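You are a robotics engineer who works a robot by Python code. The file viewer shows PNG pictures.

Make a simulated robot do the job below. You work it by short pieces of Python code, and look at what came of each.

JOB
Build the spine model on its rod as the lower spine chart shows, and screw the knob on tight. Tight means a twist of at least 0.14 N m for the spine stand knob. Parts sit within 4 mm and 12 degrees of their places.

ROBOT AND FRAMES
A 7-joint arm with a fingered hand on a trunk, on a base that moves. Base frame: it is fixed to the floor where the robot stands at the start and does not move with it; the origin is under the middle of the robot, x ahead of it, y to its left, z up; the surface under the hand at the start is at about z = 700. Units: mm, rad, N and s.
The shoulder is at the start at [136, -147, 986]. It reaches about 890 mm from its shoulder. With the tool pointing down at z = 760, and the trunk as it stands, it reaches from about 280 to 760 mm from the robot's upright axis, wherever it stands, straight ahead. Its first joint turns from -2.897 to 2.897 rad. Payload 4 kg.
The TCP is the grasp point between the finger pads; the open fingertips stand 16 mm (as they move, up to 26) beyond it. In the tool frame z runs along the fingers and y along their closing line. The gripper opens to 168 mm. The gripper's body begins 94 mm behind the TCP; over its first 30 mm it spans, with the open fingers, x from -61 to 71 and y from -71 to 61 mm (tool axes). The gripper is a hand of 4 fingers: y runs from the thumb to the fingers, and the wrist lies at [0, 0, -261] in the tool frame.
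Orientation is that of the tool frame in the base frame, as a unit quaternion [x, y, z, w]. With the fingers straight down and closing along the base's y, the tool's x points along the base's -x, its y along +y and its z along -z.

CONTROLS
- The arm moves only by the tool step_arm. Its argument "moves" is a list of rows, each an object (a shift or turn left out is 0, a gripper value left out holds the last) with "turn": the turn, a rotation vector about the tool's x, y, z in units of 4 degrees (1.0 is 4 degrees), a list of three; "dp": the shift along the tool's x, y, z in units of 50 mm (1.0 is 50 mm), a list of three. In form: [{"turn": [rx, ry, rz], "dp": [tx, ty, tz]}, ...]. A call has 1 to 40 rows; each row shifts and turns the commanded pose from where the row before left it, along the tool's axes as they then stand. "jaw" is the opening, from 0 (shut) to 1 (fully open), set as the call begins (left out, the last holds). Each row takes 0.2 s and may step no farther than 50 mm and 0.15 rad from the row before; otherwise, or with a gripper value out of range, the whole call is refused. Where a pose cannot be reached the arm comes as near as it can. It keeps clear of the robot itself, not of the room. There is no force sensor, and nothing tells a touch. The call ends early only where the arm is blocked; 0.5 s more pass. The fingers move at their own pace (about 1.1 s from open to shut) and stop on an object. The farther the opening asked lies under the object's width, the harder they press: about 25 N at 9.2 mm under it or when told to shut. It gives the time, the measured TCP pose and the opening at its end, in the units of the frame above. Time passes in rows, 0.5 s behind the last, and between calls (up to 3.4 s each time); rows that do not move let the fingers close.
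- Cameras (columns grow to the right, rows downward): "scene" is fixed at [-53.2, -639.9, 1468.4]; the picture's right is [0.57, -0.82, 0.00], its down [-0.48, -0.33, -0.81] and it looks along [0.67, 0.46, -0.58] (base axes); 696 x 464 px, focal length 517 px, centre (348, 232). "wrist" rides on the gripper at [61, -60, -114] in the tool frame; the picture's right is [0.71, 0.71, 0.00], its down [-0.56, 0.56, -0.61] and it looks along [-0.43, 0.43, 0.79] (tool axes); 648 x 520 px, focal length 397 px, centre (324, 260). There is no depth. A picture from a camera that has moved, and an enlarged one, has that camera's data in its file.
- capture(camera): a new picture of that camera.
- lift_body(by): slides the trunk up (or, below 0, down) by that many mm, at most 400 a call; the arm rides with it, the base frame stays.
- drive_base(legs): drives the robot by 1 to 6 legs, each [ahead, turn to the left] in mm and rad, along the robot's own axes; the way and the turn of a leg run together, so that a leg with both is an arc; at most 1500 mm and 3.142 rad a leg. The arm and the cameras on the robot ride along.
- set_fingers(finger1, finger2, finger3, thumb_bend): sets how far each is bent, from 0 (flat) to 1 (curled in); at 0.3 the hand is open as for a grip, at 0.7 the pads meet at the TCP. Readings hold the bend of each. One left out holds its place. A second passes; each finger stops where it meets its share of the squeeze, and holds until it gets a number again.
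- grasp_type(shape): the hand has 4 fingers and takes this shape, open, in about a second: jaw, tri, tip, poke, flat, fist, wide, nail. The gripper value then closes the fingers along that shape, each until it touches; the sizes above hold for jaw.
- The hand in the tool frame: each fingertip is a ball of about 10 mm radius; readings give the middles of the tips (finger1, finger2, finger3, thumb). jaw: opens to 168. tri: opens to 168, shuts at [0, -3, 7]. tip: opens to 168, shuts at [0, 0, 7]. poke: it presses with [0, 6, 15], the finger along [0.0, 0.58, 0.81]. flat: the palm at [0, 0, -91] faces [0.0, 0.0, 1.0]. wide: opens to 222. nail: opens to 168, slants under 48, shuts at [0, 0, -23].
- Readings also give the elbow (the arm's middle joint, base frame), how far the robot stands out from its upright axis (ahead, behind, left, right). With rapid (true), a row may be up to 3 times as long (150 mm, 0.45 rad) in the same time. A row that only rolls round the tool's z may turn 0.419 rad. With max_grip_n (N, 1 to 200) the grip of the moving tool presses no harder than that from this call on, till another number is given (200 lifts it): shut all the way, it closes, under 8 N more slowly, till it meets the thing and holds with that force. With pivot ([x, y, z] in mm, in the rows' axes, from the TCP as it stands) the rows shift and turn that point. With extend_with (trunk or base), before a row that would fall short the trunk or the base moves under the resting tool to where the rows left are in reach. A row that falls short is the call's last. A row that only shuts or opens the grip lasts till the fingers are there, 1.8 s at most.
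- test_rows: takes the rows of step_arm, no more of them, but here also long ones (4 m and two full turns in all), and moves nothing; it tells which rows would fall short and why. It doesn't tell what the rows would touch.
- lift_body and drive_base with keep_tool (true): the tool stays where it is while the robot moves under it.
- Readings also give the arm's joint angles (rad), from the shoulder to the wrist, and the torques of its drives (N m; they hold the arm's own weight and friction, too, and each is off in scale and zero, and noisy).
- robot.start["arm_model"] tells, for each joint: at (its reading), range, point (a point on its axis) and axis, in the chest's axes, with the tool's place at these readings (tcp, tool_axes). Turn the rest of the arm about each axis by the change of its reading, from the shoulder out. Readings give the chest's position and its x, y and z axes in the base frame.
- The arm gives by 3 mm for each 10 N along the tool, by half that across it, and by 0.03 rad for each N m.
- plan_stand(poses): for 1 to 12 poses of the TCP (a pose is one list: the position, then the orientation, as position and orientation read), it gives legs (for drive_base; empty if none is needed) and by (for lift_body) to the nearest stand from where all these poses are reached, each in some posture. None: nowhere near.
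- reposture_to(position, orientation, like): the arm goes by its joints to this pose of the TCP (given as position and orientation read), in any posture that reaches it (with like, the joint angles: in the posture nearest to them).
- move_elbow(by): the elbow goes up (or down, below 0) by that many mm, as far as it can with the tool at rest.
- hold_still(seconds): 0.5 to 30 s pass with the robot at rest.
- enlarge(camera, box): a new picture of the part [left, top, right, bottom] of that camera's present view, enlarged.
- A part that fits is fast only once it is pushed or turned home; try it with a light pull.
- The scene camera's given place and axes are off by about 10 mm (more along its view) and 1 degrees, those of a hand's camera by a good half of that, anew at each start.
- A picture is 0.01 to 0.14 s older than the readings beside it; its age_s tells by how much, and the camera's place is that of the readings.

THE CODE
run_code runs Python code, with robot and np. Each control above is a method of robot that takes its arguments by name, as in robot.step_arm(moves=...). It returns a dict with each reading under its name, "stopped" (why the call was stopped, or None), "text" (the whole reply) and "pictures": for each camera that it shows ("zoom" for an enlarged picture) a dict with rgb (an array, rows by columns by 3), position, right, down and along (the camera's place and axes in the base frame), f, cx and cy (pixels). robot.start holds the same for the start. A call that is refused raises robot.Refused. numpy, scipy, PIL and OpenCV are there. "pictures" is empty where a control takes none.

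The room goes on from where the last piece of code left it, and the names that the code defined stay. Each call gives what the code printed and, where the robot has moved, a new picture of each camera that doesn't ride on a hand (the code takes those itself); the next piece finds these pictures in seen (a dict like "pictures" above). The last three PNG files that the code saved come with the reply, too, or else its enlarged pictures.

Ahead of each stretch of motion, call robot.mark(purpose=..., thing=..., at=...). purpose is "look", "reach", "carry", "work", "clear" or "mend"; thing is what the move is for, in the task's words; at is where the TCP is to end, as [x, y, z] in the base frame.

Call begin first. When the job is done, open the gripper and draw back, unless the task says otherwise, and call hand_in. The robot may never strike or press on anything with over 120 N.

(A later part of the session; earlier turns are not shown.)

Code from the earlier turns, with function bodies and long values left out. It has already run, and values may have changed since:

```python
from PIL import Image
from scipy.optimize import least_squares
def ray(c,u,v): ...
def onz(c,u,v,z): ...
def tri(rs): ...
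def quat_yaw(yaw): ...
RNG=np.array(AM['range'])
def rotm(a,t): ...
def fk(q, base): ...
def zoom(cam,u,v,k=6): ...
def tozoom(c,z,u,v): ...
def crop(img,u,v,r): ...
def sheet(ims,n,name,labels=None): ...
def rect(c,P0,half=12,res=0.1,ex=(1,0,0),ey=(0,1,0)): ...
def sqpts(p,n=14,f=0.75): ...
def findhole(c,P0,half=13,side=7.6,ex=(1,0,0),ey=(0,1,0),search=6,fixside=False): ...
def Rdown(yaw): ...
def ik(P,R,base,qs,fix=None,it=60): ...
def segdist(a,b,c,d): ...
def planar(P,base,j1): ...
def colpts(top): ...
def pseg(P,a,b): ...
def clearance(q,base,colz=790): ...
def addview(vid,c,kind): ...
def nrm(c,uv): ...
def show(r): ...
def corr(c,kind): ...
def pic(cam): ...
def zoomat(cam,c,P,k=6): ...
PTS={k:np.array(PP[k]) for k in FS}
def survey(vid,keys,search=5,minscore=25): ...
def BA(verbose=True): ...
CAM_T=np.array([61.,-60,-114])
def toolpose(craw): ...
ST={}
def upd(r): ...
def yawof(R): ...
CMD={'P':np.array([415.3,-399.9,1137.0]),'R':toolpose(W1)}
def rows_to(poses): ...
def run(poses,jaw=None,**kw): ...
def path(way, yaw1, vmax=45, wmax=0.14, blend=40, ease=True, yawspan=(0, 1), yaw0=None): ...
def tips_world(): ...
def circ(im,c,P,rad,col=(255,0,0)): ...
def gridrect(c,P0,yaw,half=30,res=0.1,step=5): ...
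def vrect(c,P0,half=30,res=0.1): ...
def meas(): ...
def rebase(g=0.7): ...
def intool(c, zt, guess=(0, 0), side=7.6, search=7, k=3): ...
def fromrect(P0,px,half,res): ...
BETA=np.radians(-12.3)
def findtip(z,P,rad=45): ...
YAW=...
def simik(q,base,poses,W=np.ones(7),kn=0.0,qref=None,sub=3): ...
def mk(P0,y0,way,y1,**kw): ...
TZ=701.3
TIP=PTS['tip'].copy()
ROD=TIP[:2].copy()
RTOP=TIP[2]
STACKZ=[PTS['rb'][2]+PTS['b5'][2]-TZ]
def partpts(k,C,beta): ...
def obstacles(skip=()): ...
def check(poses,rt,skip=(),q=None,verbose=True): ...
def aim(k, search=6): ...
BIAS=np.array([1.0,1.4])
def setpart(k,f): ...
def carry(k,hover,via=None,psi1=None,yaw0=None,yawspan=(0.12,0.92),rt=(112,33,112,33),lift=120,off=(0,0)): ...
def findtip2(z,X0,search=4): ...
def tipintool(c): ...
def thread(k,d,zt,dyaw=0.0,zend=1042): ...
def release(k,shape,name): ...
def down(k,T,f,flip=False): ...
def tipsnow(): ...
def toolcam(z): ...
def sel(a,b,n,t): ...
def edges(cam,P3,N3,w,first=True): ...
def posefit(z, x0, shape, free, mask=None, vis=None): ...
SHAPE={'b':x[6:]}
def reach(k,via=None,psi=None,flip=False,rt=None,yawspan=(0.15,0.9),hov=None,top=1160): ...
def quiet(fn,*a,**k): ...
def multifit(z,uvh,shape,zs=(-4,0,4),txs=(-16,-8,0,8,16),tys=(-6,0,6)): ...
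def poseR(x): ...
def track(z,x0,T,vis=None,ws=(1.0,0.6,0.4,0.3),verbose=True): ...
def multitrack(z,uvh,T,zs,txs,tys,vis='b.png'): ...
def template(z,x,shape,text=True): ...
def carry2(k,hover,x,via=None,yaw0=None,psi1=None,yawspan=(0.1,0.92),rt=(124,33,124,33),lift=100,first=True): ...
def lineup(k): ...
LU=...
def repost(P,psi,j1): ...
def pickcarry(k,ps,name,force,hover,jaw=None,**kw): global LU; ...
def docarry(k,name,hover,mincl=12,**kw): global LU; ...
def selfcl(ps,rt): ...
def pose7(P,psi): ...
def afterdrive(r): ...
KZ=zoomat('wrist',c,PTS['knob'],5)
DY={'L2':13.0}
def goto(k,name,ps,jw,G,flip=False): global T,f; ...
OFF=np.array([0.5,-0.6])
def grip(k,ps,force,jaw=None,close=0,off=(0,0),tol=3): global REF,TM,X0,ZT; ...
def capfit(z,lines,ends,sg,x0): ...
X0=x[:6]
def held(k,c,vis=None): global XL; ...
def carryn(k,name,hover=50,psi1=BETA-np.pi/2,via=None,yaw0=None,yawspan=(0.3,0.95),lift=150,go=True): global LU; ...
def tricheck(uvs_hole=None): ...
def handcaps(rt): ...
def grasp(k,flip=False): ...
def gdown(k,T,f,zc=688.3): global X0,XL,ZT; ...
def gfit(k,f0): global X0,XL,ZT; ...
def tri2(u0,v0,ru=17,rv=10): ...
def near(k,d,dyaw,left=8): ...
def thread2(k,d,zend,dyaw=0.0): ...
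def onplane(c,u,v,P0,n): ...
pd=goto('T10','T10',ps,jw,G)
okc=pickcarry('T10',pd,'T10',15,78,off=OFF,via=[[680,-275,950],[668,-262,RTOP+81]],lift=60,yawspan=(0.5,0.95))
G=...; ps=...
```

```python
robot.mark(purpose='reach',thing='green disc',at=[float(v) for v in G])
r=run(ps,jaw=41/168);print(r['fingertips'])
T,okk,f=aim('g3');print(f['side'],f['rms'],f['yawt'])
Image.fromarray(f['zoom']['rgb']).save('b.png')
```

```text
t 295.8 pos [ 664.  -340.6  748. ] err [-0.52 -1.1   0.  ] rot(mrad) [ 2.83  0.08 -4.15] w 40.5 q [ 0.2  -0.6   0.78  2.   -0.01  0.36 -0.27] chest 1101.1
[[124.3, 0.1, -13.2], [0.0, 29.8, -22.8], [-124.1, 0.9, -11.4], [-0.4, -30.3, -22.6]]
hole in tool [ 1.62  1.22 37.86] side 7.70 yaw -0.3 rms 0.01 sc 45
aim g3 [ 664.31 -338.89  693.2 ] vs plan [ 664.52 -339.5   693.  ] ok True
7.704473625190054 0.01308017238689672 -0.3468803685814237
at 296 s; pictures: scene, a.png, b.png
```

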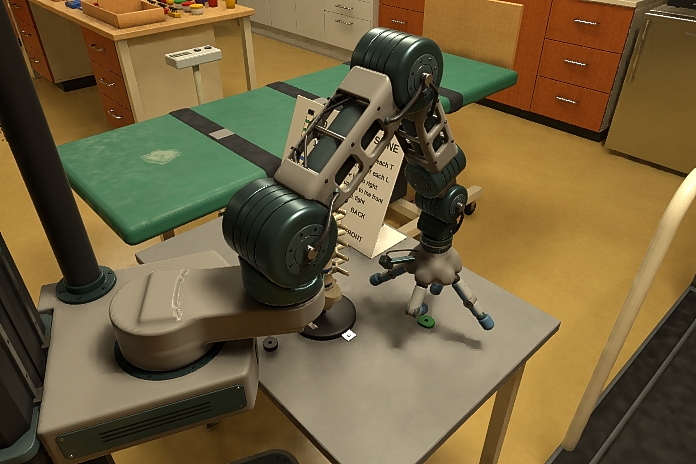

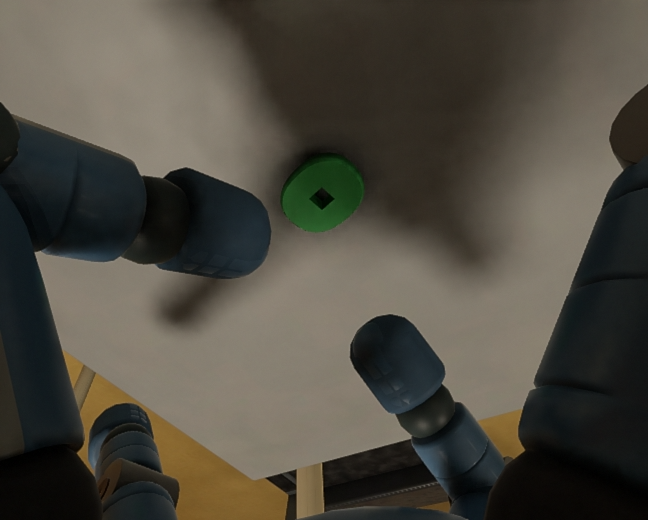

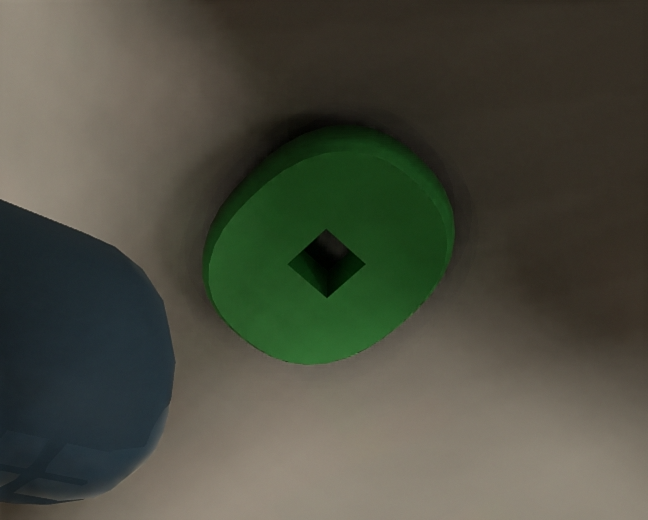

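```python
k='g3';c,f0=gdown(k,T-[0,0.4,0],f,zc=688.3);gfit(k,f0)
if np.hypot(*(X0[:2]-BIAS))<3 and -19<X0[2]<-16.3:
    r=run([(CMD['P'],CMD['R'])],jaw=0,max_grip_n=5);print(r['fingertips'])
    c=pic('wrist');x,ff=held(k,c,vis='c.png')
    if abs(x[3:5]).max()<np.radians(4) and np.hypot(*(x[:2]-BIAS))<3.5:
        robot.mark(purpose='carry',thing='green disc',at=[float(TIP[0]),float(TIP[1]),1080.])
        P=CMD['P'].copy();R=CMD['R'].copy()
        r=run([(P+[0,0,8*i],R) for i in range(1,6)]);print(r['fingertips'])
        c=pic('wrist');x,ff=held(k,c,vis='c.png')
Image.fromarray(c['rgb']).save('a.png')
```

```text
5 rows; end q [ 0.19 -0.59  0.98  1.92  0.    0.24 -0.27] j4 1.92 1.99 j7 -0.27 -0.26 {'hand-stand': (34, 1)}
t 297.2 pos [ 664.  -340.1  691.3] err [-0.31 -0.81  3.  ] rot(mrad) [ 5.74 -2.65 -3.3 ] w 40.5 q [ 0.19 -0.58  0.97  1.93 -0.01  0.25 -0.27] chest 1101.2
[[125.7, 0.0, -14.5], [0.0, 29.8, -22.8], [-127.6, 0.0, -16.3], [-0.4, -30.3, -22.6]] [-0.17, 0.14, -10.4, -1.6, -0.12, -0.38, 0.01]
hole in tool [  1.63   1.45 -18.07] side 7.60 yaw -0.9 rms 0.16 sc 35
fit [  1.15   1.82 -17.46] tilt/yaw deg [  0.     0.   -90.53] shape [14.28 17.1   2.38] n 200 / 220 rms 0.053
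t 298.7 pos [ 664.4 -339.2  693. ] err [0.09 0.09 4.7 ] rot(mrad) [ 3.   -5.57 -3.3 ] w 21.0 q [ 0.19 -0.58  0.96  1.93 -0.01  0.25 -0.27] chest 1101.2
[[125.5, 0.3, -13.7], [0.1, 20.1, -24.3], [-126.0, 0.1, -15.2], [0.2, -19.0, -22.8]]
fit [  1.38   0.72 -17.16] tilt/yaw deg [ -0.19  -0.19 -90.41] shape [14.28 17.1   2.38] n 123 / 220 rms 0.042
t 300.2 pos [ 664.3 -339.4  727.3] err [-0.01 -0.11 -1.  ] rot(mrad) [ 2.83  0.09 -4.76] w 21.0 q [ 0.2  -0.59  0.84  1.99 -0.    0.31 -0.27] chest 1101.2
[[104.7, -0.2, 0.6], [0.0, 20.6, -23.4], [-104.6, 0.0, 1.2], [0.3, -18.9, -24.1]]
fit [  1.47   0.87 -17.26] tilt/yaw deg [  0.73  -0.04 -90.29] shape [14.28 17.1   2.38] n 113 / 220 rms 0.056
at 300 s; pictures: scene, c.png, a.png
```

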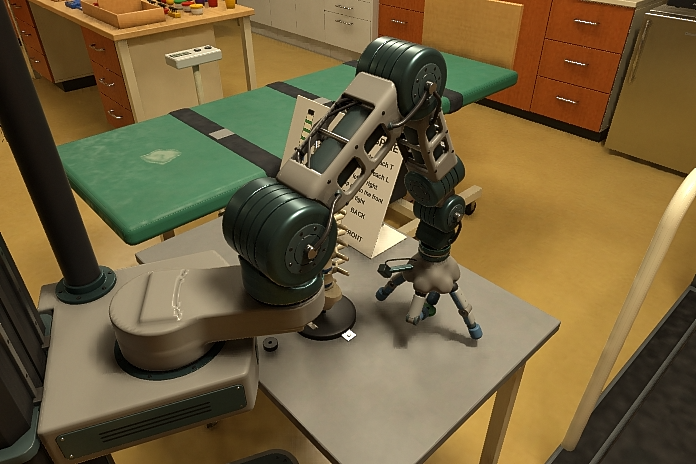

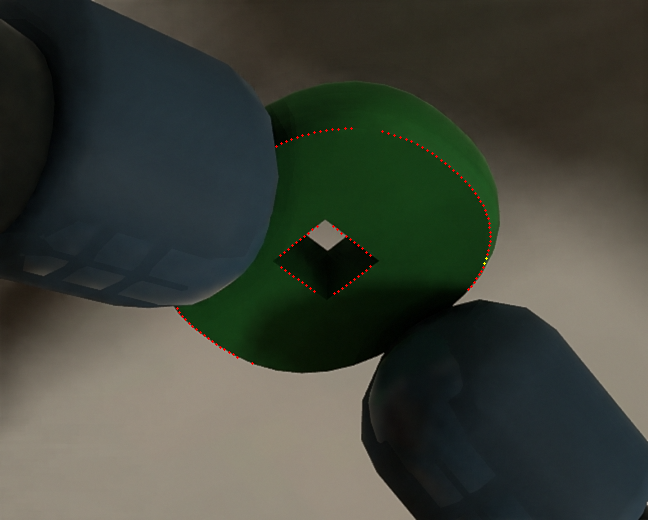

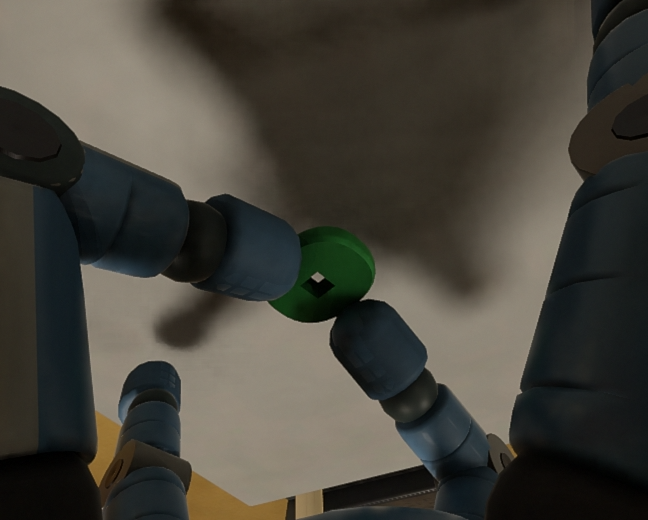

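```python
OFF=np.array([0.4,0.6])
ps=carryn('g3','green disc',psi1=BETA-np.pi/2,via=[[660,-335,RTOP+53]])
```

```text
16 rows; end q [-0.23 -0.69 -0.45  1.9  -0.    1.68  0.53] j4 1.54 2.07 j7 -0.26 0.53 {}
every row is in reach
t 304.1 pos [ 558.1 -151.3 1158.8] err [-0.41 -1.24 -1.46] rot(mrad) [ 0.   0.  -0.7] w 21.0 q [-0.18 -0.76 -0.43  1.9  -0.    1.67  0.55] chest 1101.3
[[102.5, -0.7, 1.6], [0.1, 20.1, -22.7], [-104.8, -0.1, 1.9], [0.3, -18.9, -24.1]]
fit [  1.47   1.13 -17.22] tilt/yaw deg [  1.27  -0.53 -90.35] shape [14.28 17.1   2.38] n 73 / 220 rms 0.047
tip score 24.5
tip-bottom [-0.05  0.74] tip-top [-0.25  0.69] tilt deg [-1.34 -0.3 ] dyaw -0.5
scene across -1.15 wrist across -0.69 tri tip-top [-0.46  1.03]
at 304 s; pictures: scene, c.png, a.png, b.png
```

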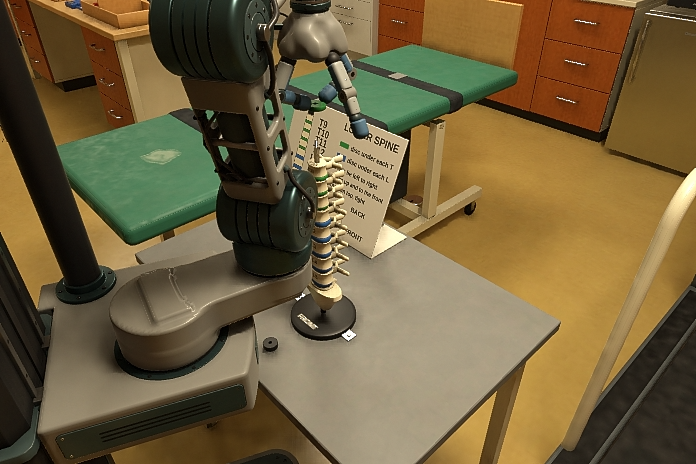

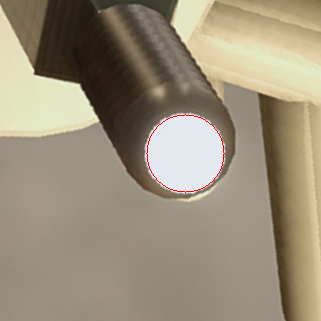

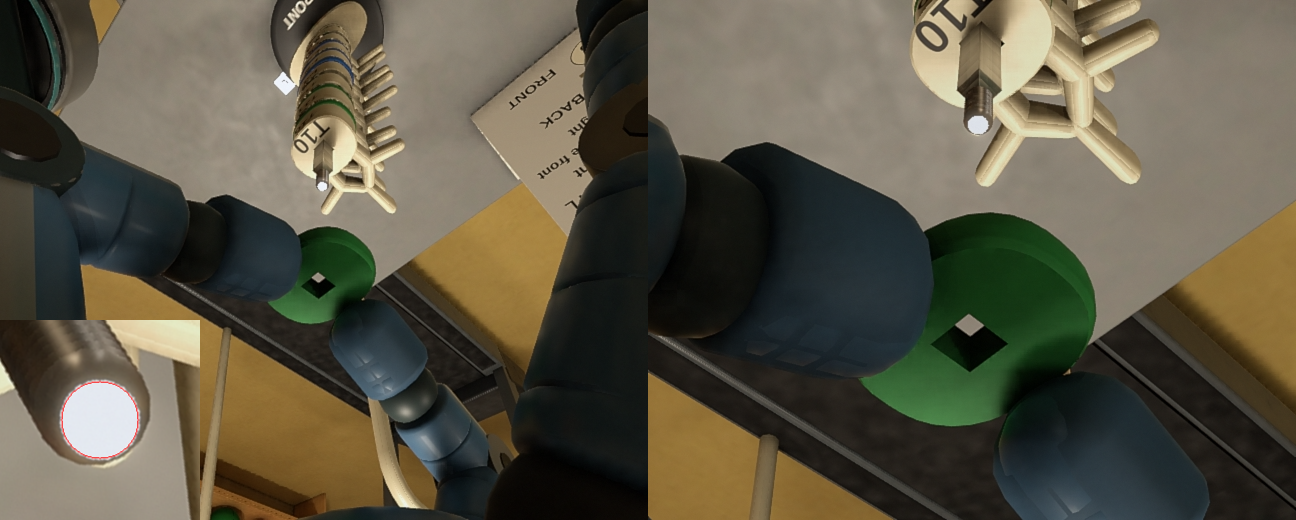

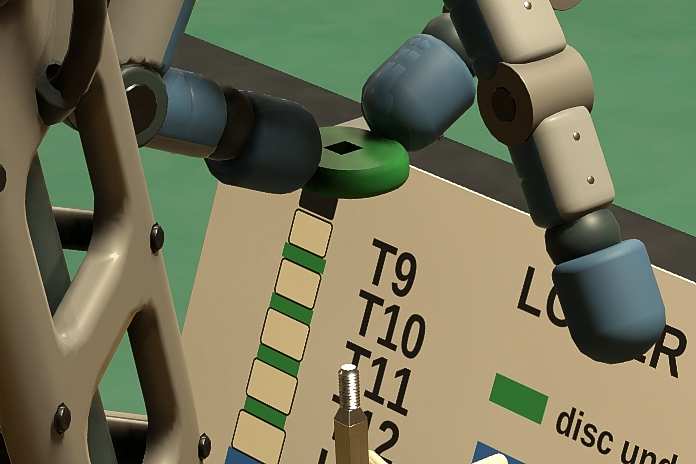

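```python
r=thread('g3',np.array([-0.35,0.2]),LU['x'][2],dyaw=LU['dy'],zend=1070)
```

```text
t 306.5 pos [ 558.6 -149.1 1070.4] err [ 0.44  0.76 -2.03] rot(mrad) [-1.56 -1.25  0.76] w 19.8 q [-0.17 -0.78 -0.45  2.22  0.    1.37  0.56] chest 1101.3
torques [-0.08, 0.4, -3.14, -6.47, -0.04, 0.02, -0.01] tips [[102.5, -0.7, 1.6], [0.8, 20.2, -24.2], [-104.8, -0.1, 1.9], [-0.6, -19.1, -23.1]]
at 307 s; pictures: scene, a.png, b.png
```

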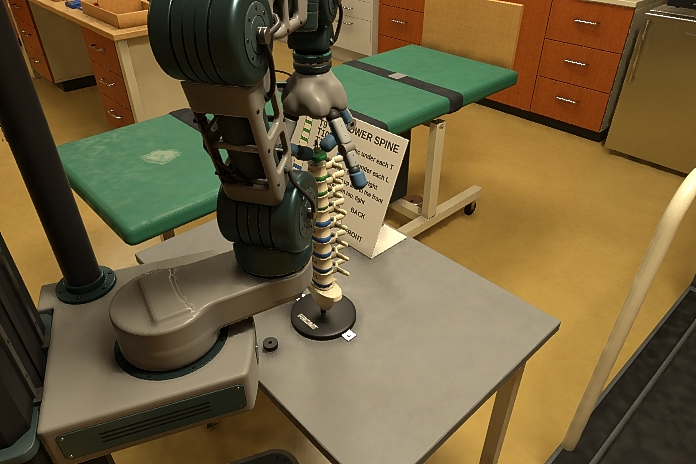

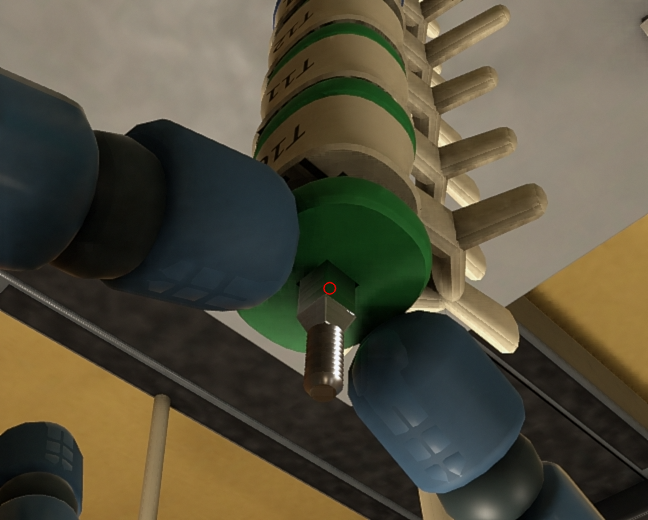

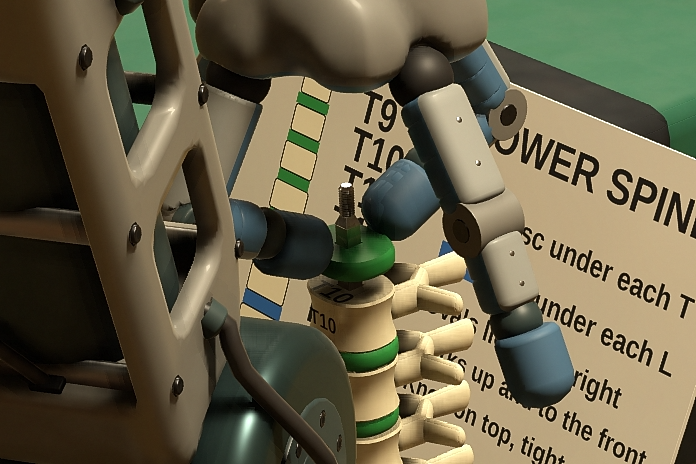

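```python
robot.mark(purpose='clear',thing='green disc',at=[float(TIP[0]),float(TIP[1]),1115.])
P=CMD['P'].copy();R=CMD['R'].copy()
r=run([(P,R),(P,R),(P+[0,0,15],R),(P+[0,0,42],R)],jaw=42/168)
release('g3','tip','green disc')
for via in ([[600,40,1152],[700,90,930]],[[580,60,1152],[670,110,950]],[[620,60,1152],[690,90,900]]):
    print(via);ps,res,ok,jw,G=reach('T9',via=via,yawspan=(0.1,0.75),hov=772)
```

```text
t 308.4 pos [ 559.1 -149.9 1115.2] err [ 0.94 -0.04  0.77] rot(mrad) [ 0.93 -4.38  0.76] w 42.5 q [-0.18 -0.77 -0.46  2.08  0.    1.52  0.56] chest 1101.3
stack top 1084.6485966677344 tips [[123.5, 0.6, -11.8], [0.1, 88.9, 8.0], [-124.0, -0.8, -12.1], [-0.3, -92.2, 6.9]]
[[600, 40, 1152], [700, 90, 930]]
25 rows; end q [-0.43 -0.83  1.1   1.4   0.    0.64 -1.73] j4 1.4 1.98 j7 -1.73 0.62 {'arm-rod': (27, 24), 'arm-column': (32, 24), 'hand-rod': (25, 0), 'hand-column': (40, 0), 'hand-chart': (19, 24)}
every row is in reach
[[580, 60, 1152], [670, 110, 950]]
25 rows; end q [-0.44 -0.82  1.09  1.41  0.    0.64 -1.74] j4 1.41 1.98 j7 -1.74 0.64 {'arm-rod': (28, 24), 'arm-column': (33, 24), 'hand-rod': (25, 0), 'hand-column': (40, 0), 'hand-chart': (19, 24)}
every row is in reach
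[[620, 60, 1152], [690, 90, 900]]
25 rows; end q [-0.42 -0.84  1.1   1.4   0.    0.64 -1.73] j4 1.4 1.98 j7 -1.73 0.62 {'arm-rod': (27, 24), 'arm-column': (32, 24), 'hand-rod': (25, 0), 'hand-column': (40, 0), 'hand-chart': (19, 24)}
every row is in reach
at 309 s; pictures: scene, a.png
```

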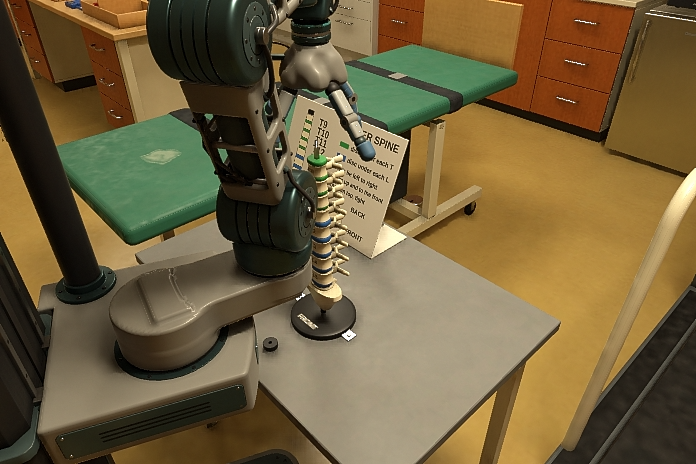

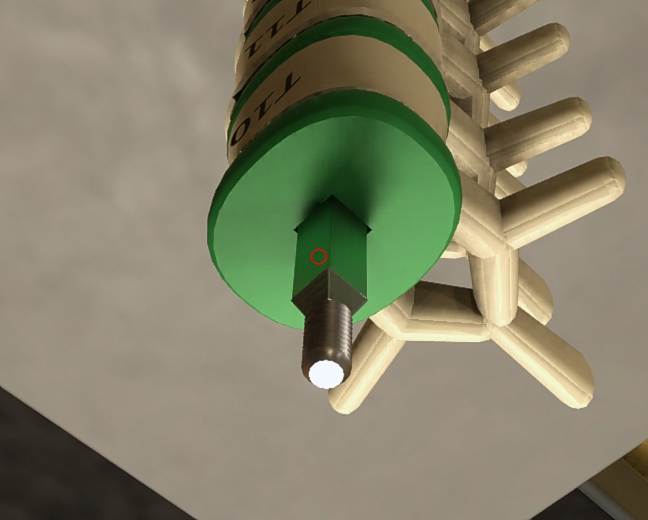

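```python
ps,res,ok,jw,G=reach('T9',via=[[585,60,1152],[680,105,930]],yawspan=(0.1,0.75),hov=775)
pd=goto('T9','T9',ps,jw,G);print(PTS['T9'],YAW['T9'])
S=pic('scene');Image.fromarray(zoomat('scene',S,np.r_[ROD+[0,60],1050],2.5)['rgb']).save('b.png')
```

```text
25 rows; end q [-0.44 -0.82  1.09  1.41  0.    0.64 -1.73] j4 1.41 1.98 j7 -1.73 0.64 {'arm-rod': (28, 24), 'arm-column': (33, 24), 'hand-rod': (25, 0), 'hand-column': (40, 0), 'hand-chart': (19, 24)}
every row is in reach
t 314.7 pos [737.   90.4 774.7] err [ 1.37 -0.45 -0.3 ] rot(mrad) [-0.53  6.31 -1.63] w 47.1 q [-0.42 -0.83  0.95  1.47 -0.    0.73 -1.73] chest 1101.4
hole in tool [-1.1  -0.79 52.97] side 7.71 yaw -0.4 rms 0.01 sc 115
aim T9 [738.67  90.85 720.69] vs plan [735.63  90.85 720.5 ] ok True
4 rows; end q [-0.45 -0.8   1.1   1.4   0.    0.64 -1.75] j4 1.4 1.45 j7 -1.75 -1.74 {'arm-rod': (28, 3), 'arm-column': (33, 3), 'hand-chart': (17, 3)}
every row is in reach
[739.78  89.97 721.72] 46.72618765855428
at 315 s; pictures: scene, a.png, b.png
```

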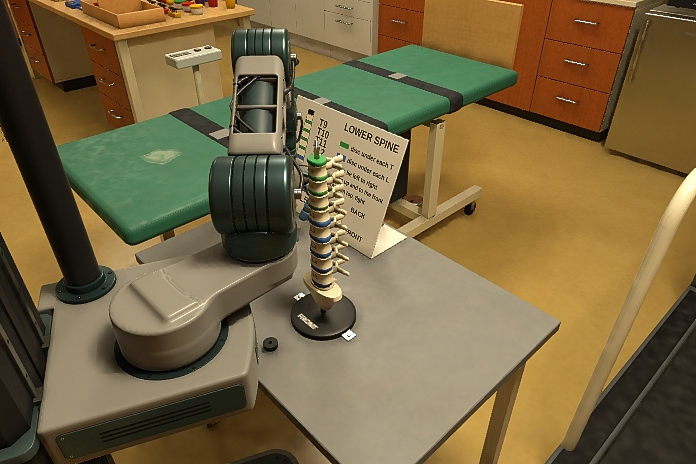

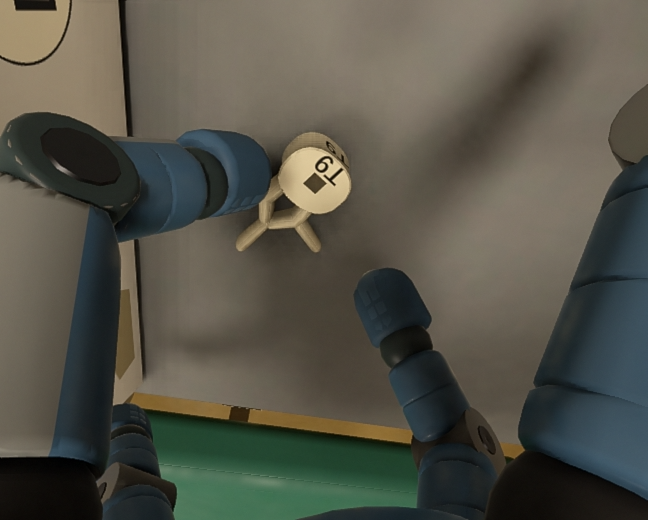

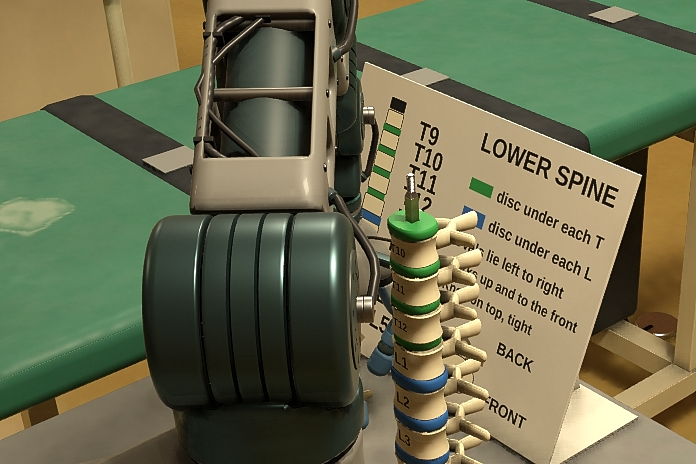

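```python
c=pic('wrist');A=onz(c,123,5,TZ);B=onz(c,143,365,TZ);u=(B-A)/np.linalg.norm(B-A);n_=np.array([u[1],-u[0],0])
Pg,Rg=pd[-1];tips=[Pg+Rg@np.array(v) for v in ([-124,0,-13],[0,-34,7],[0,-70,-45])]
gaps=[abs((t-A)@n_)-12 for t in tips];print(A,B,np.round(gaps))
if min(gaps)>5:
    OFF=np.array([0.8,0.9])
    okc=pickcarry('T9',pd,'T9',15,78,off=OFF,via=[[690,100,960],[610,30,RTOP+81]],lift=70,yawspan=(0.4,0.95));print(okc)
```

```text
[813.19  25.71 701.3 ] [862.29 249.17 701.3 ] [11. 46. 15.]
t 315.9 pos [739.7  90.6 718.8] err [ 1.03 -0.25 -1.89] rot(mrad) [ 2.63 -1.04 -1.01] w 47.1 q [-0.44 -0.8   1.09  1.41 -0.    0.63 -1.75] chest 1101.3
 tq [0.42, -0.02, -16.9, -4.24, 0.12, -0.13, 0.01] [[123.5, 0.6, -11.8], [-0.4, 34.2, 6.4], [-125.1, 0.2, -13.0], [0.0, -34.1, 6.7]]
hole in tool [ 2.26  0.6  -3.46] side 7.60 yaw 0.2 rms 0.01 sc 90
fit [ 2.25  0.6  -3.46] tilt/yaw deg [ 0.    0.   -0.31] shape [13.62 15.32  2.38] n 208 / 220 rms 0.044
track [ 2.44  0.41 -3.82] tilt/yaw deg [ 0.22  0.24 -0.35] n 182 / 188 [82, 40, 60] rms 0.03
t 317.4 pos [739.7  90.5 718.9] err [ 1.03 -0.35 -1.79] rot(mrad) [ 2.63 -1.04 -1.01] w 29.3 q [-0.44 -0.8   1.09  1.41 -0.    0.63 -1.75] chest 1101.3
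 tips [[112.0, 0.0, -3.1], [0.3, 24.5, 5.7], [-110.7, 0.4, -1.8], [-0.3, -21.9, 6.0]] tq [-0.01, 0.34, -16.88, -4.51, 0.05, -0.06, 0.0]
hole in tool [ 1.06  0.93 -3.46] side 7.57 yaw -1.0 rms 0.04 sc 81
track [ 1.8   0.24 -4.81] tilt/yaw deg [ 1.5   2.01 -1.55] n 184 / 188 [82, 40, 62] rms 0.024
grip ok True [[113.3, -0.1, -4.4], [0.9, 23.5, 4.9], [-109.5, -0.2, -2.8], [0.8, -21.8, 4.9]]
16 rows; end q [-0.12 -0.87 -0.37  1.75 -0.    1.76 -0.98] j4 1.41 1.75 j7 -1.75 -0.91 {'arm-rod': (29, 0), 'arm-column': (35, 0), 'hand-chart': (19, 0)}
every row is in reach
t 321.2 pos [ 560.  -149.2 1187.5] err [ 1.5  -0.01 -0.76] rot(mrad) [0.   0.   0.21] w 29.3 q [-0.1  -0.9  -0.36  1.75 -0.    1.76 -0.97] chest 1101.1
[[96.8, 0.2, 5.0], [0.3, 24.5, 5.7], [-97.7, 0.5, 5.8], [-0.3, -21.9, 6.0]]
hole in tool [ 0.43  0.91 -3.46] side 7.54 yaw -1.2 rms 0.04 sc 133
track [ 1.19  0.2  -4.85] tilt/yaw deg [ 1.24  2.14 -1.85] n 169 / 188 [82, 40, 47] rms 0.03
tip score 16.5
tip-bottom [ 1.2  -0.73] tip-top [ 0.42 -0.94] tilt deg [-2.2  -0.58] dyaw -1.91
True
at 321 s; pictures: scene, c.png, a.png, b.png
```

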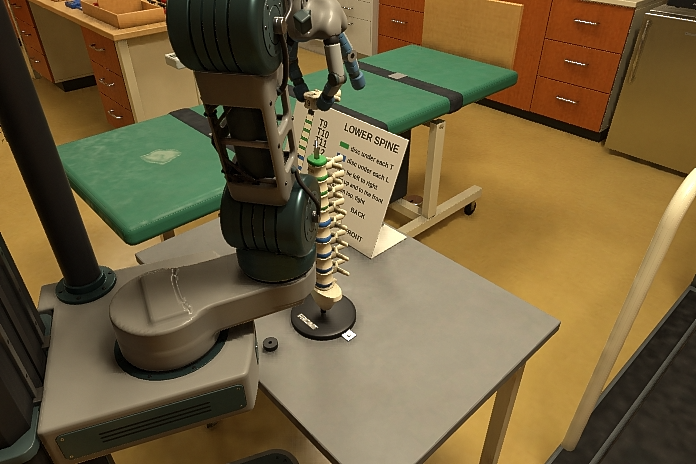

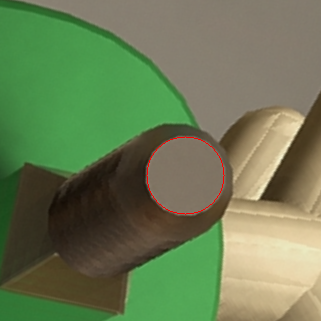

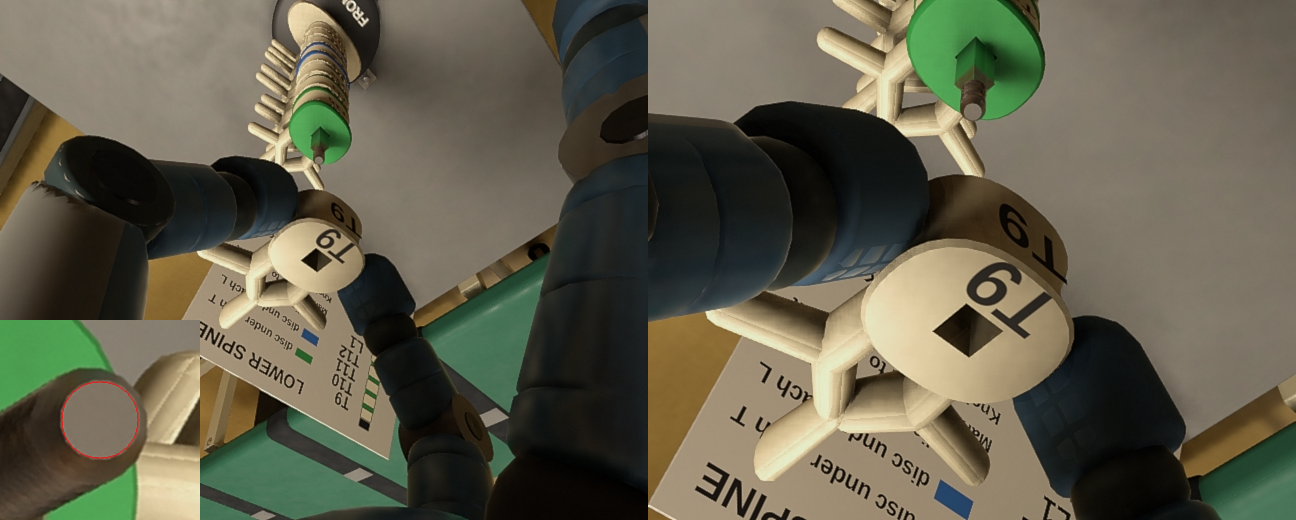

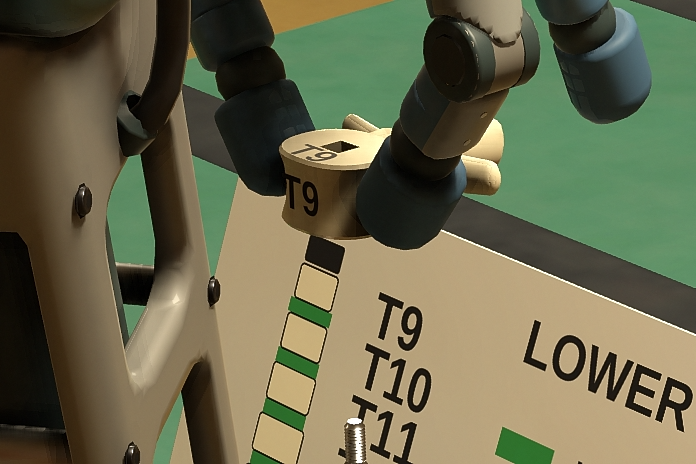

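```python
a,b=tri2(340,147,19,9)
d=(a+b)/2+(LU['d']-b)-np.array([0.2,0.3]);print(d)
if np.linalg.norm(a-b)<1.3: r=thread('T9',d,LU['x'][2],dyaw=LU['dy'],zend=1097.5)
```

```text
tip score 16.7
scene hole px 339.4 147.4 275 tri tip-top [-0.75 -1.7 ] wrist [ 0.42 -0.94] [1.05 1.05] [0.95 0.95] dz -1.1 1.55
[ 0.42 -1.41]
at 321 s; pictures: c.png, b.png
```

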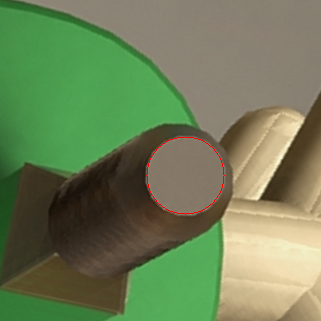

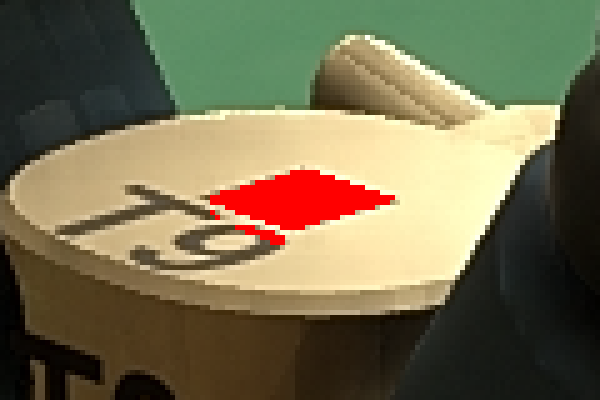

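```python
r=thread('T9',np.array([0.5,-1.2]),LU['x'][2],dyaw=LU['dy'],zend=1097.5)
```

```text
t 323.2 pos [ 558.9 -151.1 1097.5] err [-0.1  -0.71 -1.49] rot(mrad) [-3.72  2.48  1.32] w 29.3 q [-0.07 -0.94 -0.4   2.09  0.01  1.45 -0.93] chest 1101.1
torques [0.31, 0.03, -3.76, -6.34, 0.11, 0.04, -0.03] tips [[96.8, 0.2, 5.0], [-0.1, 23.1, 5.8], [-97.6, 0.3, 4.6], [-0.3, -21.9, 6.0]]
at 323 s; pictures: scene, a.png, b.png
```

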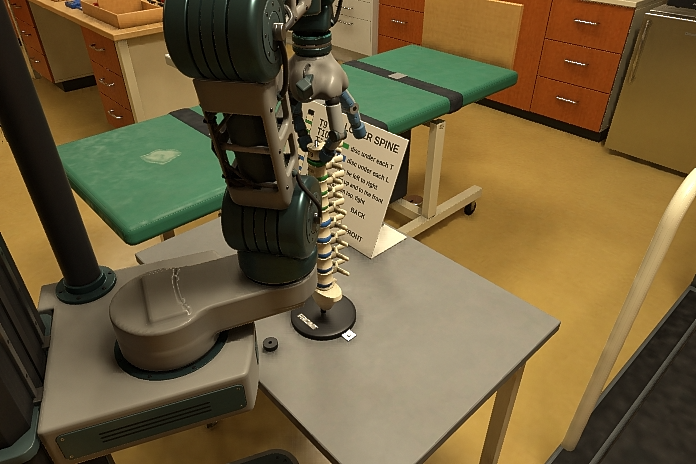

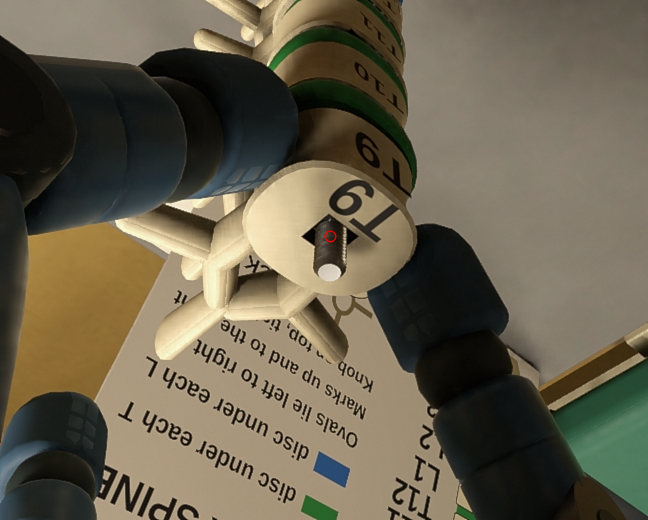

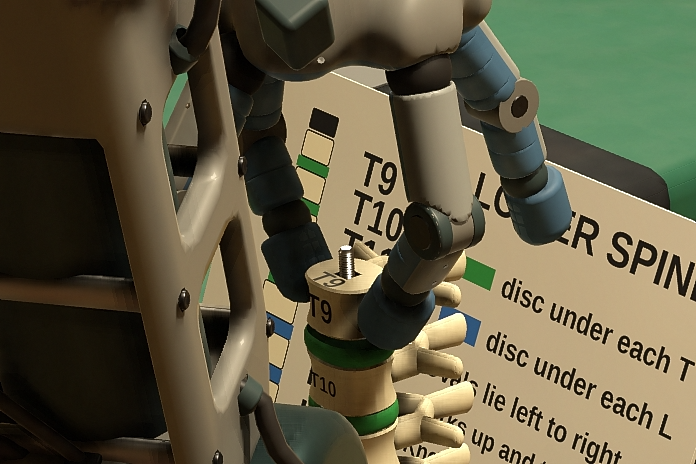

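```python
S=pic('scene');zk=zoomat('scene',S,PTS['knob']-[0,0,7],6);Image.fromarray(zk['rgb']).save('b.png');Image.fromarray(KZ['rgb']).save('a.png')
c=pic('wrist');Image.fromarray(c['rgb']).save('c.png');print(KZ['position'],KZ['f'])
```

```text
[395.8   11.93 876.69] 1978.7
at 323 s; pictures: b.png, a.png, c.png
```

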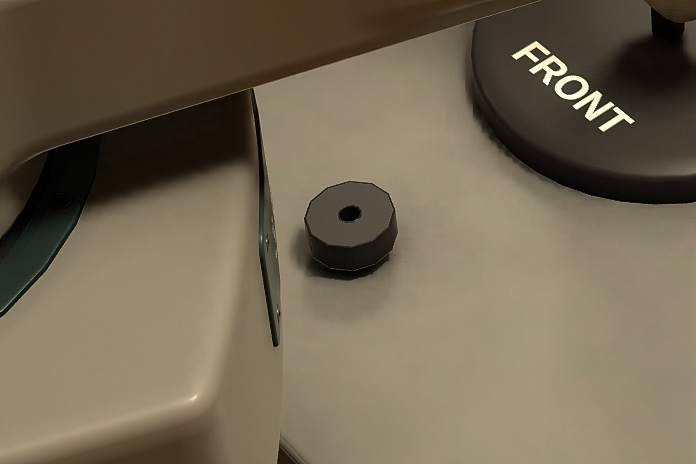

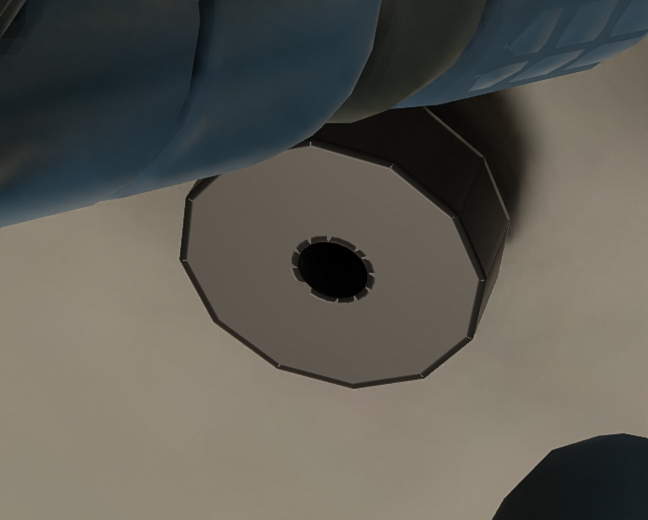

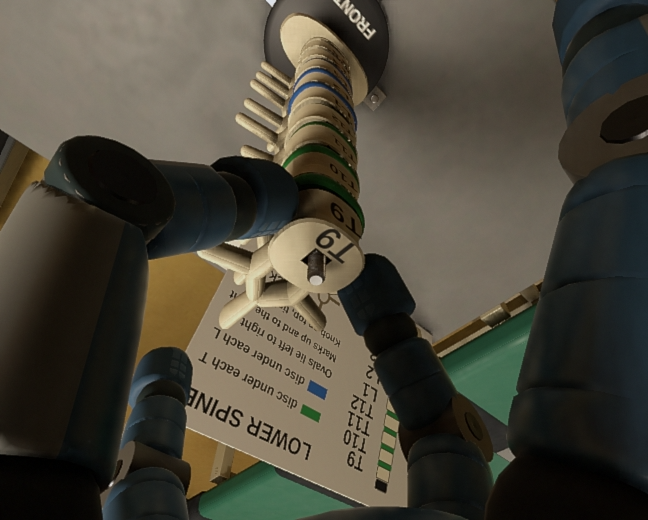

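```python
release('T9','jaw','T9')
S=pic('scene');Image.fromarray(zoomat('scene',S,TIP-[0,0,15],6)['rgb']).save('b.png')
b=ST['base'];hd=np.array([np.cos(b[2]),np.sin(b[2]),0]);K=PTS['knob']
for back in (80,100,120,140,170):
  for psi in (30,60):
    sh=hd*back;P=CMD['P'];G=np.r_[K[:2],719]+sh
    ps=path([[P[0],P[1],1150],[G[0],G[1],1100],G],np.radians(psi),blend=40,vmax=47)
    t=robot.test_rows(moves=rows_to(ps))['text'].split('\n')[0]
    qs=simik(ST['q'],b,ps);print(back,psi,t[:150],qs[-1].round(2))
```

```text
stack top 1105.0642161513545 tips [[93.8, -0.8, 5.7], [-0.6, 90.3, 8.0], [-94.3, -0.2, 6.6], [0.0, -87.9, 9.5]]
80 30 every row is in reach [ 0.37 -1.58  0.75  2.45  0.   -0.06 -1.5 ]
80 60 every row is in reach [ 0.38 -1.58  0.75  2.45  0.   -0.06 -2.02]
100 30 every row is in reach [ 0.33 -1.45  0.75  2.44  0.   -0.06 -1.58]
100 60 every row is in reach [ 0.34 -1.46  0.75  2.44  0.   -0.06 -2.11]
120 30 every row is in reach [ 0.28 -1.32  0.75  2.44  0.   -0.05 -1.67]
120 60 every row is in reach [ 0.29 -1.33  0.75  2.43  0.   -0.05 -2.19]
140 30 every row is in reach [ 0.22 -1.17  0.75  2.44  0.   -0.05 -1.76]
140 60 every row is in reach [ 0.23 -1.18  0.76  2.43  0.   -0.04 -2.28]
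170 30 every row is in reach [ 0.15 -0.97  0.76  2.41  0.   -0.02 -1.88]
170 60 every row is in reach [ 0.2  -1.04  0.76  2.38  0.    0.   -2.39]
at 324 s; pictures: scene, a.png, b.png
```

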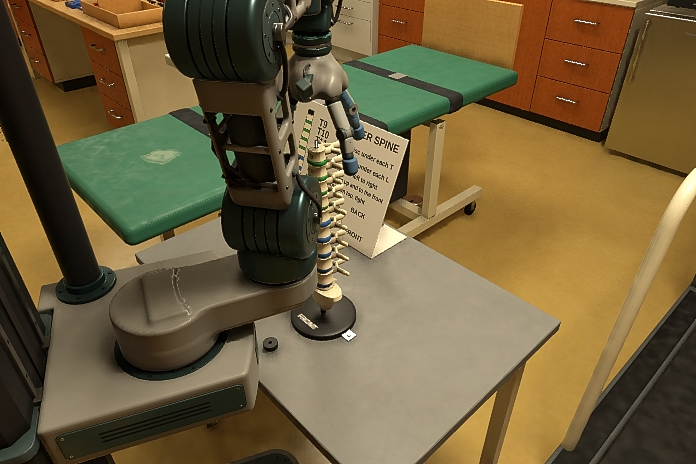

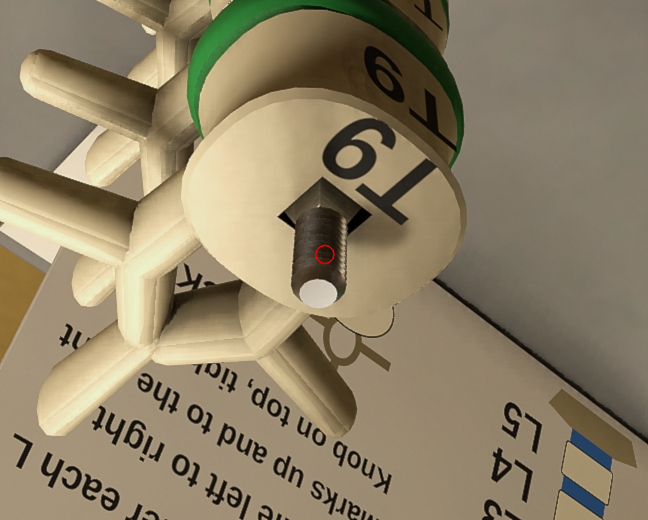

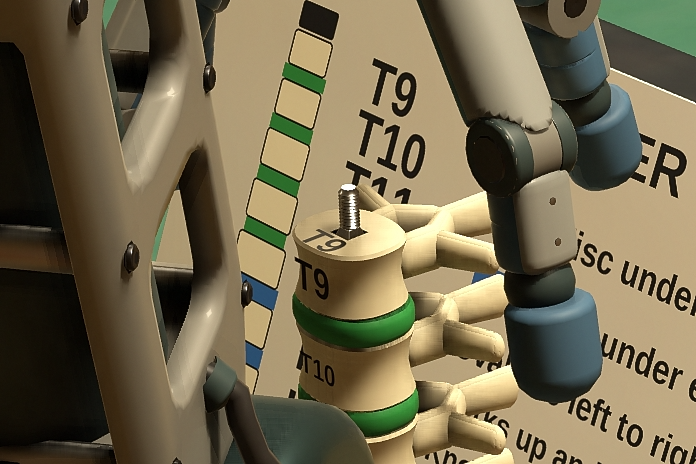

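```python
c=pic('wrist');zw=zoomat('wrist',c,np.r_[ROD,STACKZ[-1]],3);S=pic('scene');zs=zoomat('scene',S,TIP-[0,0,15],6)
Image.fromarray(np.hstack([zw['rgb'][:464],zs['rgb']])).save('a.png')
Tt,e=tri([ray(zw,318,293),ray(zs,348,187)]);print('tip',Tt,e)
for nm,a,b in (('hole',(324,216),(351.5,233)),('far transverse end',(336,414),(367,193)),('far junction',(262,335),(388,212)),('near junction',(146,250),(428,244)),('apex',(152,345),(440,218))):
    X,e=tri([ray(zw,*a),ray(zs,*b)]);print(nm,(X-Tt).round(1),np.round(e,1))
R=toolpose(c['raw']);Pc=np.array(c['raw']['position'])-R@CAM_T
X,z,uv=tipintool(c);print('tip in tool',R.T@(X-Pc))
x=posefit(zw,[*(R.T@(X-Pc))[:2],1.0,0,0,0],SHAPE['T9'],[0,1,2,5],vis='c.png');print(meas()[0])
```

```text
tip [ 557.98 -150.23 1110.34] [np.float64(0.37839108375789077), np.float64(0.3783910837580561)]
hole [  0.7   0.4 -14.6] [0.1 0.1]
far transverse end [ 34.   21.2 -20.6] [0.3 0.3]
far junction [ 23.4   4.5 -17.9] [0.3 0.3]
near junction [ 20.3 -13.2 -21.4] [1.3 1.3]
apex [ 35.1  -5.9 -21.3] [0.7 0.7]
tip score 22.3
tip in tool [ -0.17   1.64 -12.36]
fit [ 1.77  0.3  -1.6 ] tilt/yaw deg [ 0.    0.   -2.26] shape [13.62 15.32  2.38] n 155 / 220 rms 0.062
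[ 558.47 -151.52 1097.9 ]
at 324 s; pictures: a.png, c.png
```

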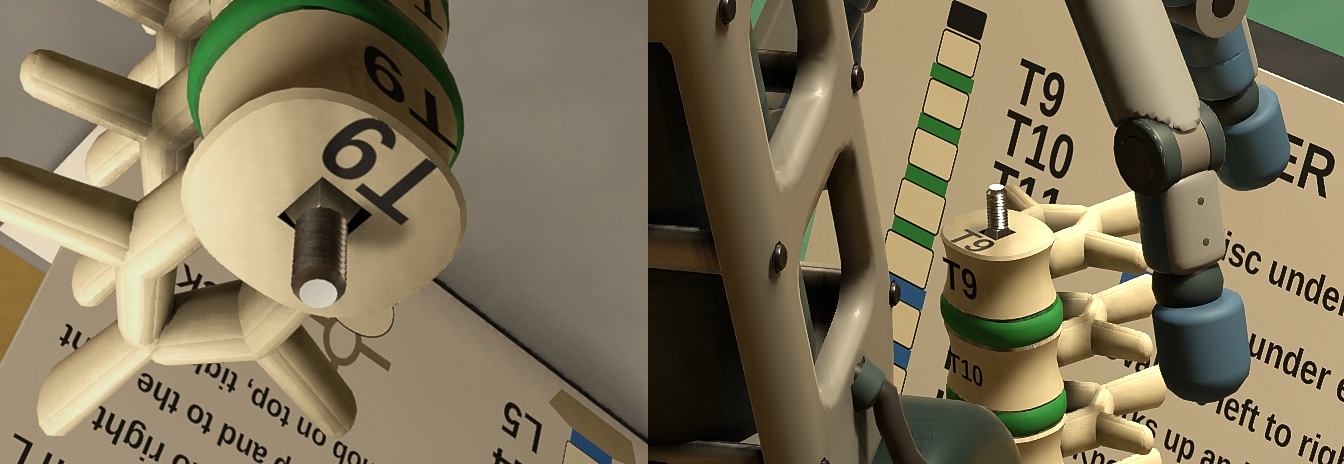

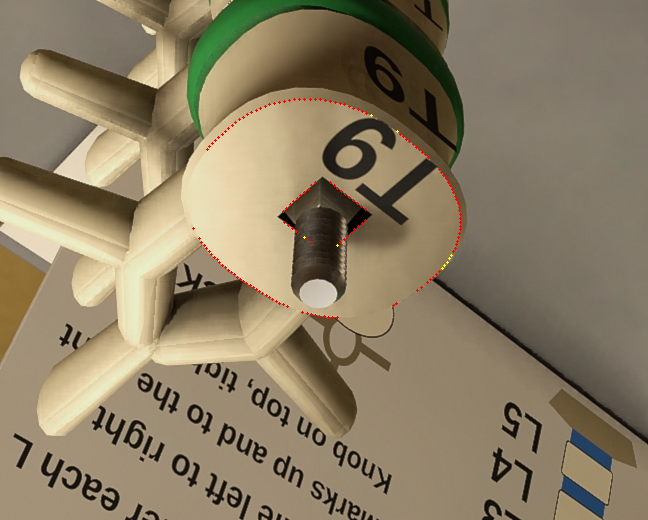

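```python
print(RNG.T); pts,axs,t,Rt,_=fk(ST['q'],ST['base']); print(pts.round(0))
def gon(ap,ph,n=6,f=0.75):
    P=[];N=[]
    for i in range(12):
        a=ph+i*np.pi/6;nn=np.array([np.cos(a),np.sin(a)]);tt=np.array([-nn[1],nn[0]])
        for s in np.linspace(-f,f,n): P.append(nn*ap+tt*s*ap*np.tan(np.pi/12));N.append(nn)
    return np.array(P),np.array(N)
# corners picked in KZ and in the scene zoom
ck=[(311,141),(394,163),(458,215),(486,280),(473,338),(424,378),(354,388),(277,367),(213,322),(179,261),(186,198)]
for zt in (711.4,713.4,715.4):
    Q=np.array([onz(KZ,*p,zt)[:2] for p in ck]);r_=least_squares(lambda v:np.linalg.norm(Q-v[:2],axis=1)-v[2],[*Q.mean(0),14])
    an=np.degrees(np.arctan2(*(Q-r_.x[:2]).T[::-1]))%30;print(zt,r_.x,r_.fun.std().round(2),an.round(1), 'scene centre',onz(zk,350,213.5,zt)[:2],'scene dia',np.linalg.norm(onz(zk,304,213.5,zt)-onz(zk,396,213.5,zt)).round(1))
# height from a vertical edge in KZ
for a,b in (((458,215),(484,156)),((486,280),(510,222))):
    B=onz(KZ,*b,TZ+0.4);o,d=ray(KZ,*a);s=((B-o)[:2]@d[:2])/(d[:2]@d[:2]);print('edge top z',(o+d*s)[2],np.linalg.norm((o+d*s-B)[:2]).round(2))
```

```text
[[-2.86 -2.36 -1.47  0.03 -1.47 -2.01 -3.  ]
 [ 2.86  2.36  2.06  2.57  1.47  2.01  3.  ]]
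[[ 214. -151.  941.]
 [ 356. -237. 1021.]
 [ 356. -237. 1101.]
 [ 292. -263. 1357.]
 [ 490. -181. 1367.]
 [ 559. -153. 1358.]
 [ 558. -153. 1288.]]
711.4 [ 428.5  -121.63   15.5 ] 0.1 [12.2 12.1 12.4 12.4 12.9 12.2 12.5 12.  12.4 13.2 13. ] scene centre [ 430.77 -113.82] scene dia 30.6
713.4 [ 428.1  -120.02   15.32] 0.09 [12.2 12.1 12.4 12.4 12.9 12.2 12.5 12.  12.4 13.2 13. ] scene centre [ 429.48 -115.23] scene dia 30.5
715.4 [ 427.7  -118.4    15.13] 0.09 [12.2 12.1 12.4 12.4 12.9 12.2 12.5 12.  12.4 13.2 13. ] scene centre [ 428.18 -116.64] scene dia 30.4
edge top z 712.8023567877065 0.05
edge top z 712.4211679470021 0.02
at 324 s; pictures: none, as the robot has not moved
```

```python
PTS['knob']=np.array([428.5,-118.0,713.3])
robot.mark(purpose='clear',thing='T9',at=[float(TIP[0]),float(TIP[1]),1148.])
P=CMD['P'].copy();R=CMD['R'].copy()
r=run([(P+[0,0,18],R),(P+[0,0,50],R)])
robot.mark(purpose='reach',thing='spine stand knob',at=[428.5,-118.0,718.0])
r=robot.drive_base(legs=[[-100,0]]);afterdrive(r)
psi=np.radians(57.4);K=PTS['knob'];P=CMD['P']
ps=path([[K[0]-8,K[1],P[2]-5],[K[0]-4,K[1],900],[K[0],K[1],766]],psi,blend=50,vmax=47,wmax=0.145,yawspan=(0.05,0.85))
full=ps+[(np.r_[K[:2],718],Rdown(psi))]
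check(full,[34]*4,skip=['knob']);check(ps[:4],[94]*4,skip=['knob']);print(robot.test_rows(moves=rows_to(full))['text'].split('\n')[0],selfcl(full,[34]*4))
```

```text
t 325.0 pos [ 556.8 -150.8 1148.9] err [-2.2  -0.41 -0.09] rot(mrad) [ 1.99 -0.25 -0.66] w 168.0 q [-0.08 -0.91 -0.39  1.91 -0.01  1.63 -0.93] chest 1101.0
t 326.6 None [ 476.64  -94.21 1148.35] [-0.08 -0.91 -0.39  1.91 -0.01  1.63 -0.93] (83.3, -59.9, -0.603, 1101.4) -13.974980642165475
13 rows; end q [ 0.34 -1.45  0.76  2.44  0.   -0.06 -2.07] j4 1.98 2.56 j7 -2.07 -0.93 {'hand-stand': (13, 12), 'hand-column': (44, 11)}
4 rows; end q [ 0.03 -1.07 -0.59  2.37  0.    1.36 -1.3 ] j4 1.98 2.37 j7 -1.3 -0.93 {'hand-rod': (24, 0), 'hand-column': (21, 1)}
every row is in reach 18
at 327 s; pictures: scene
```

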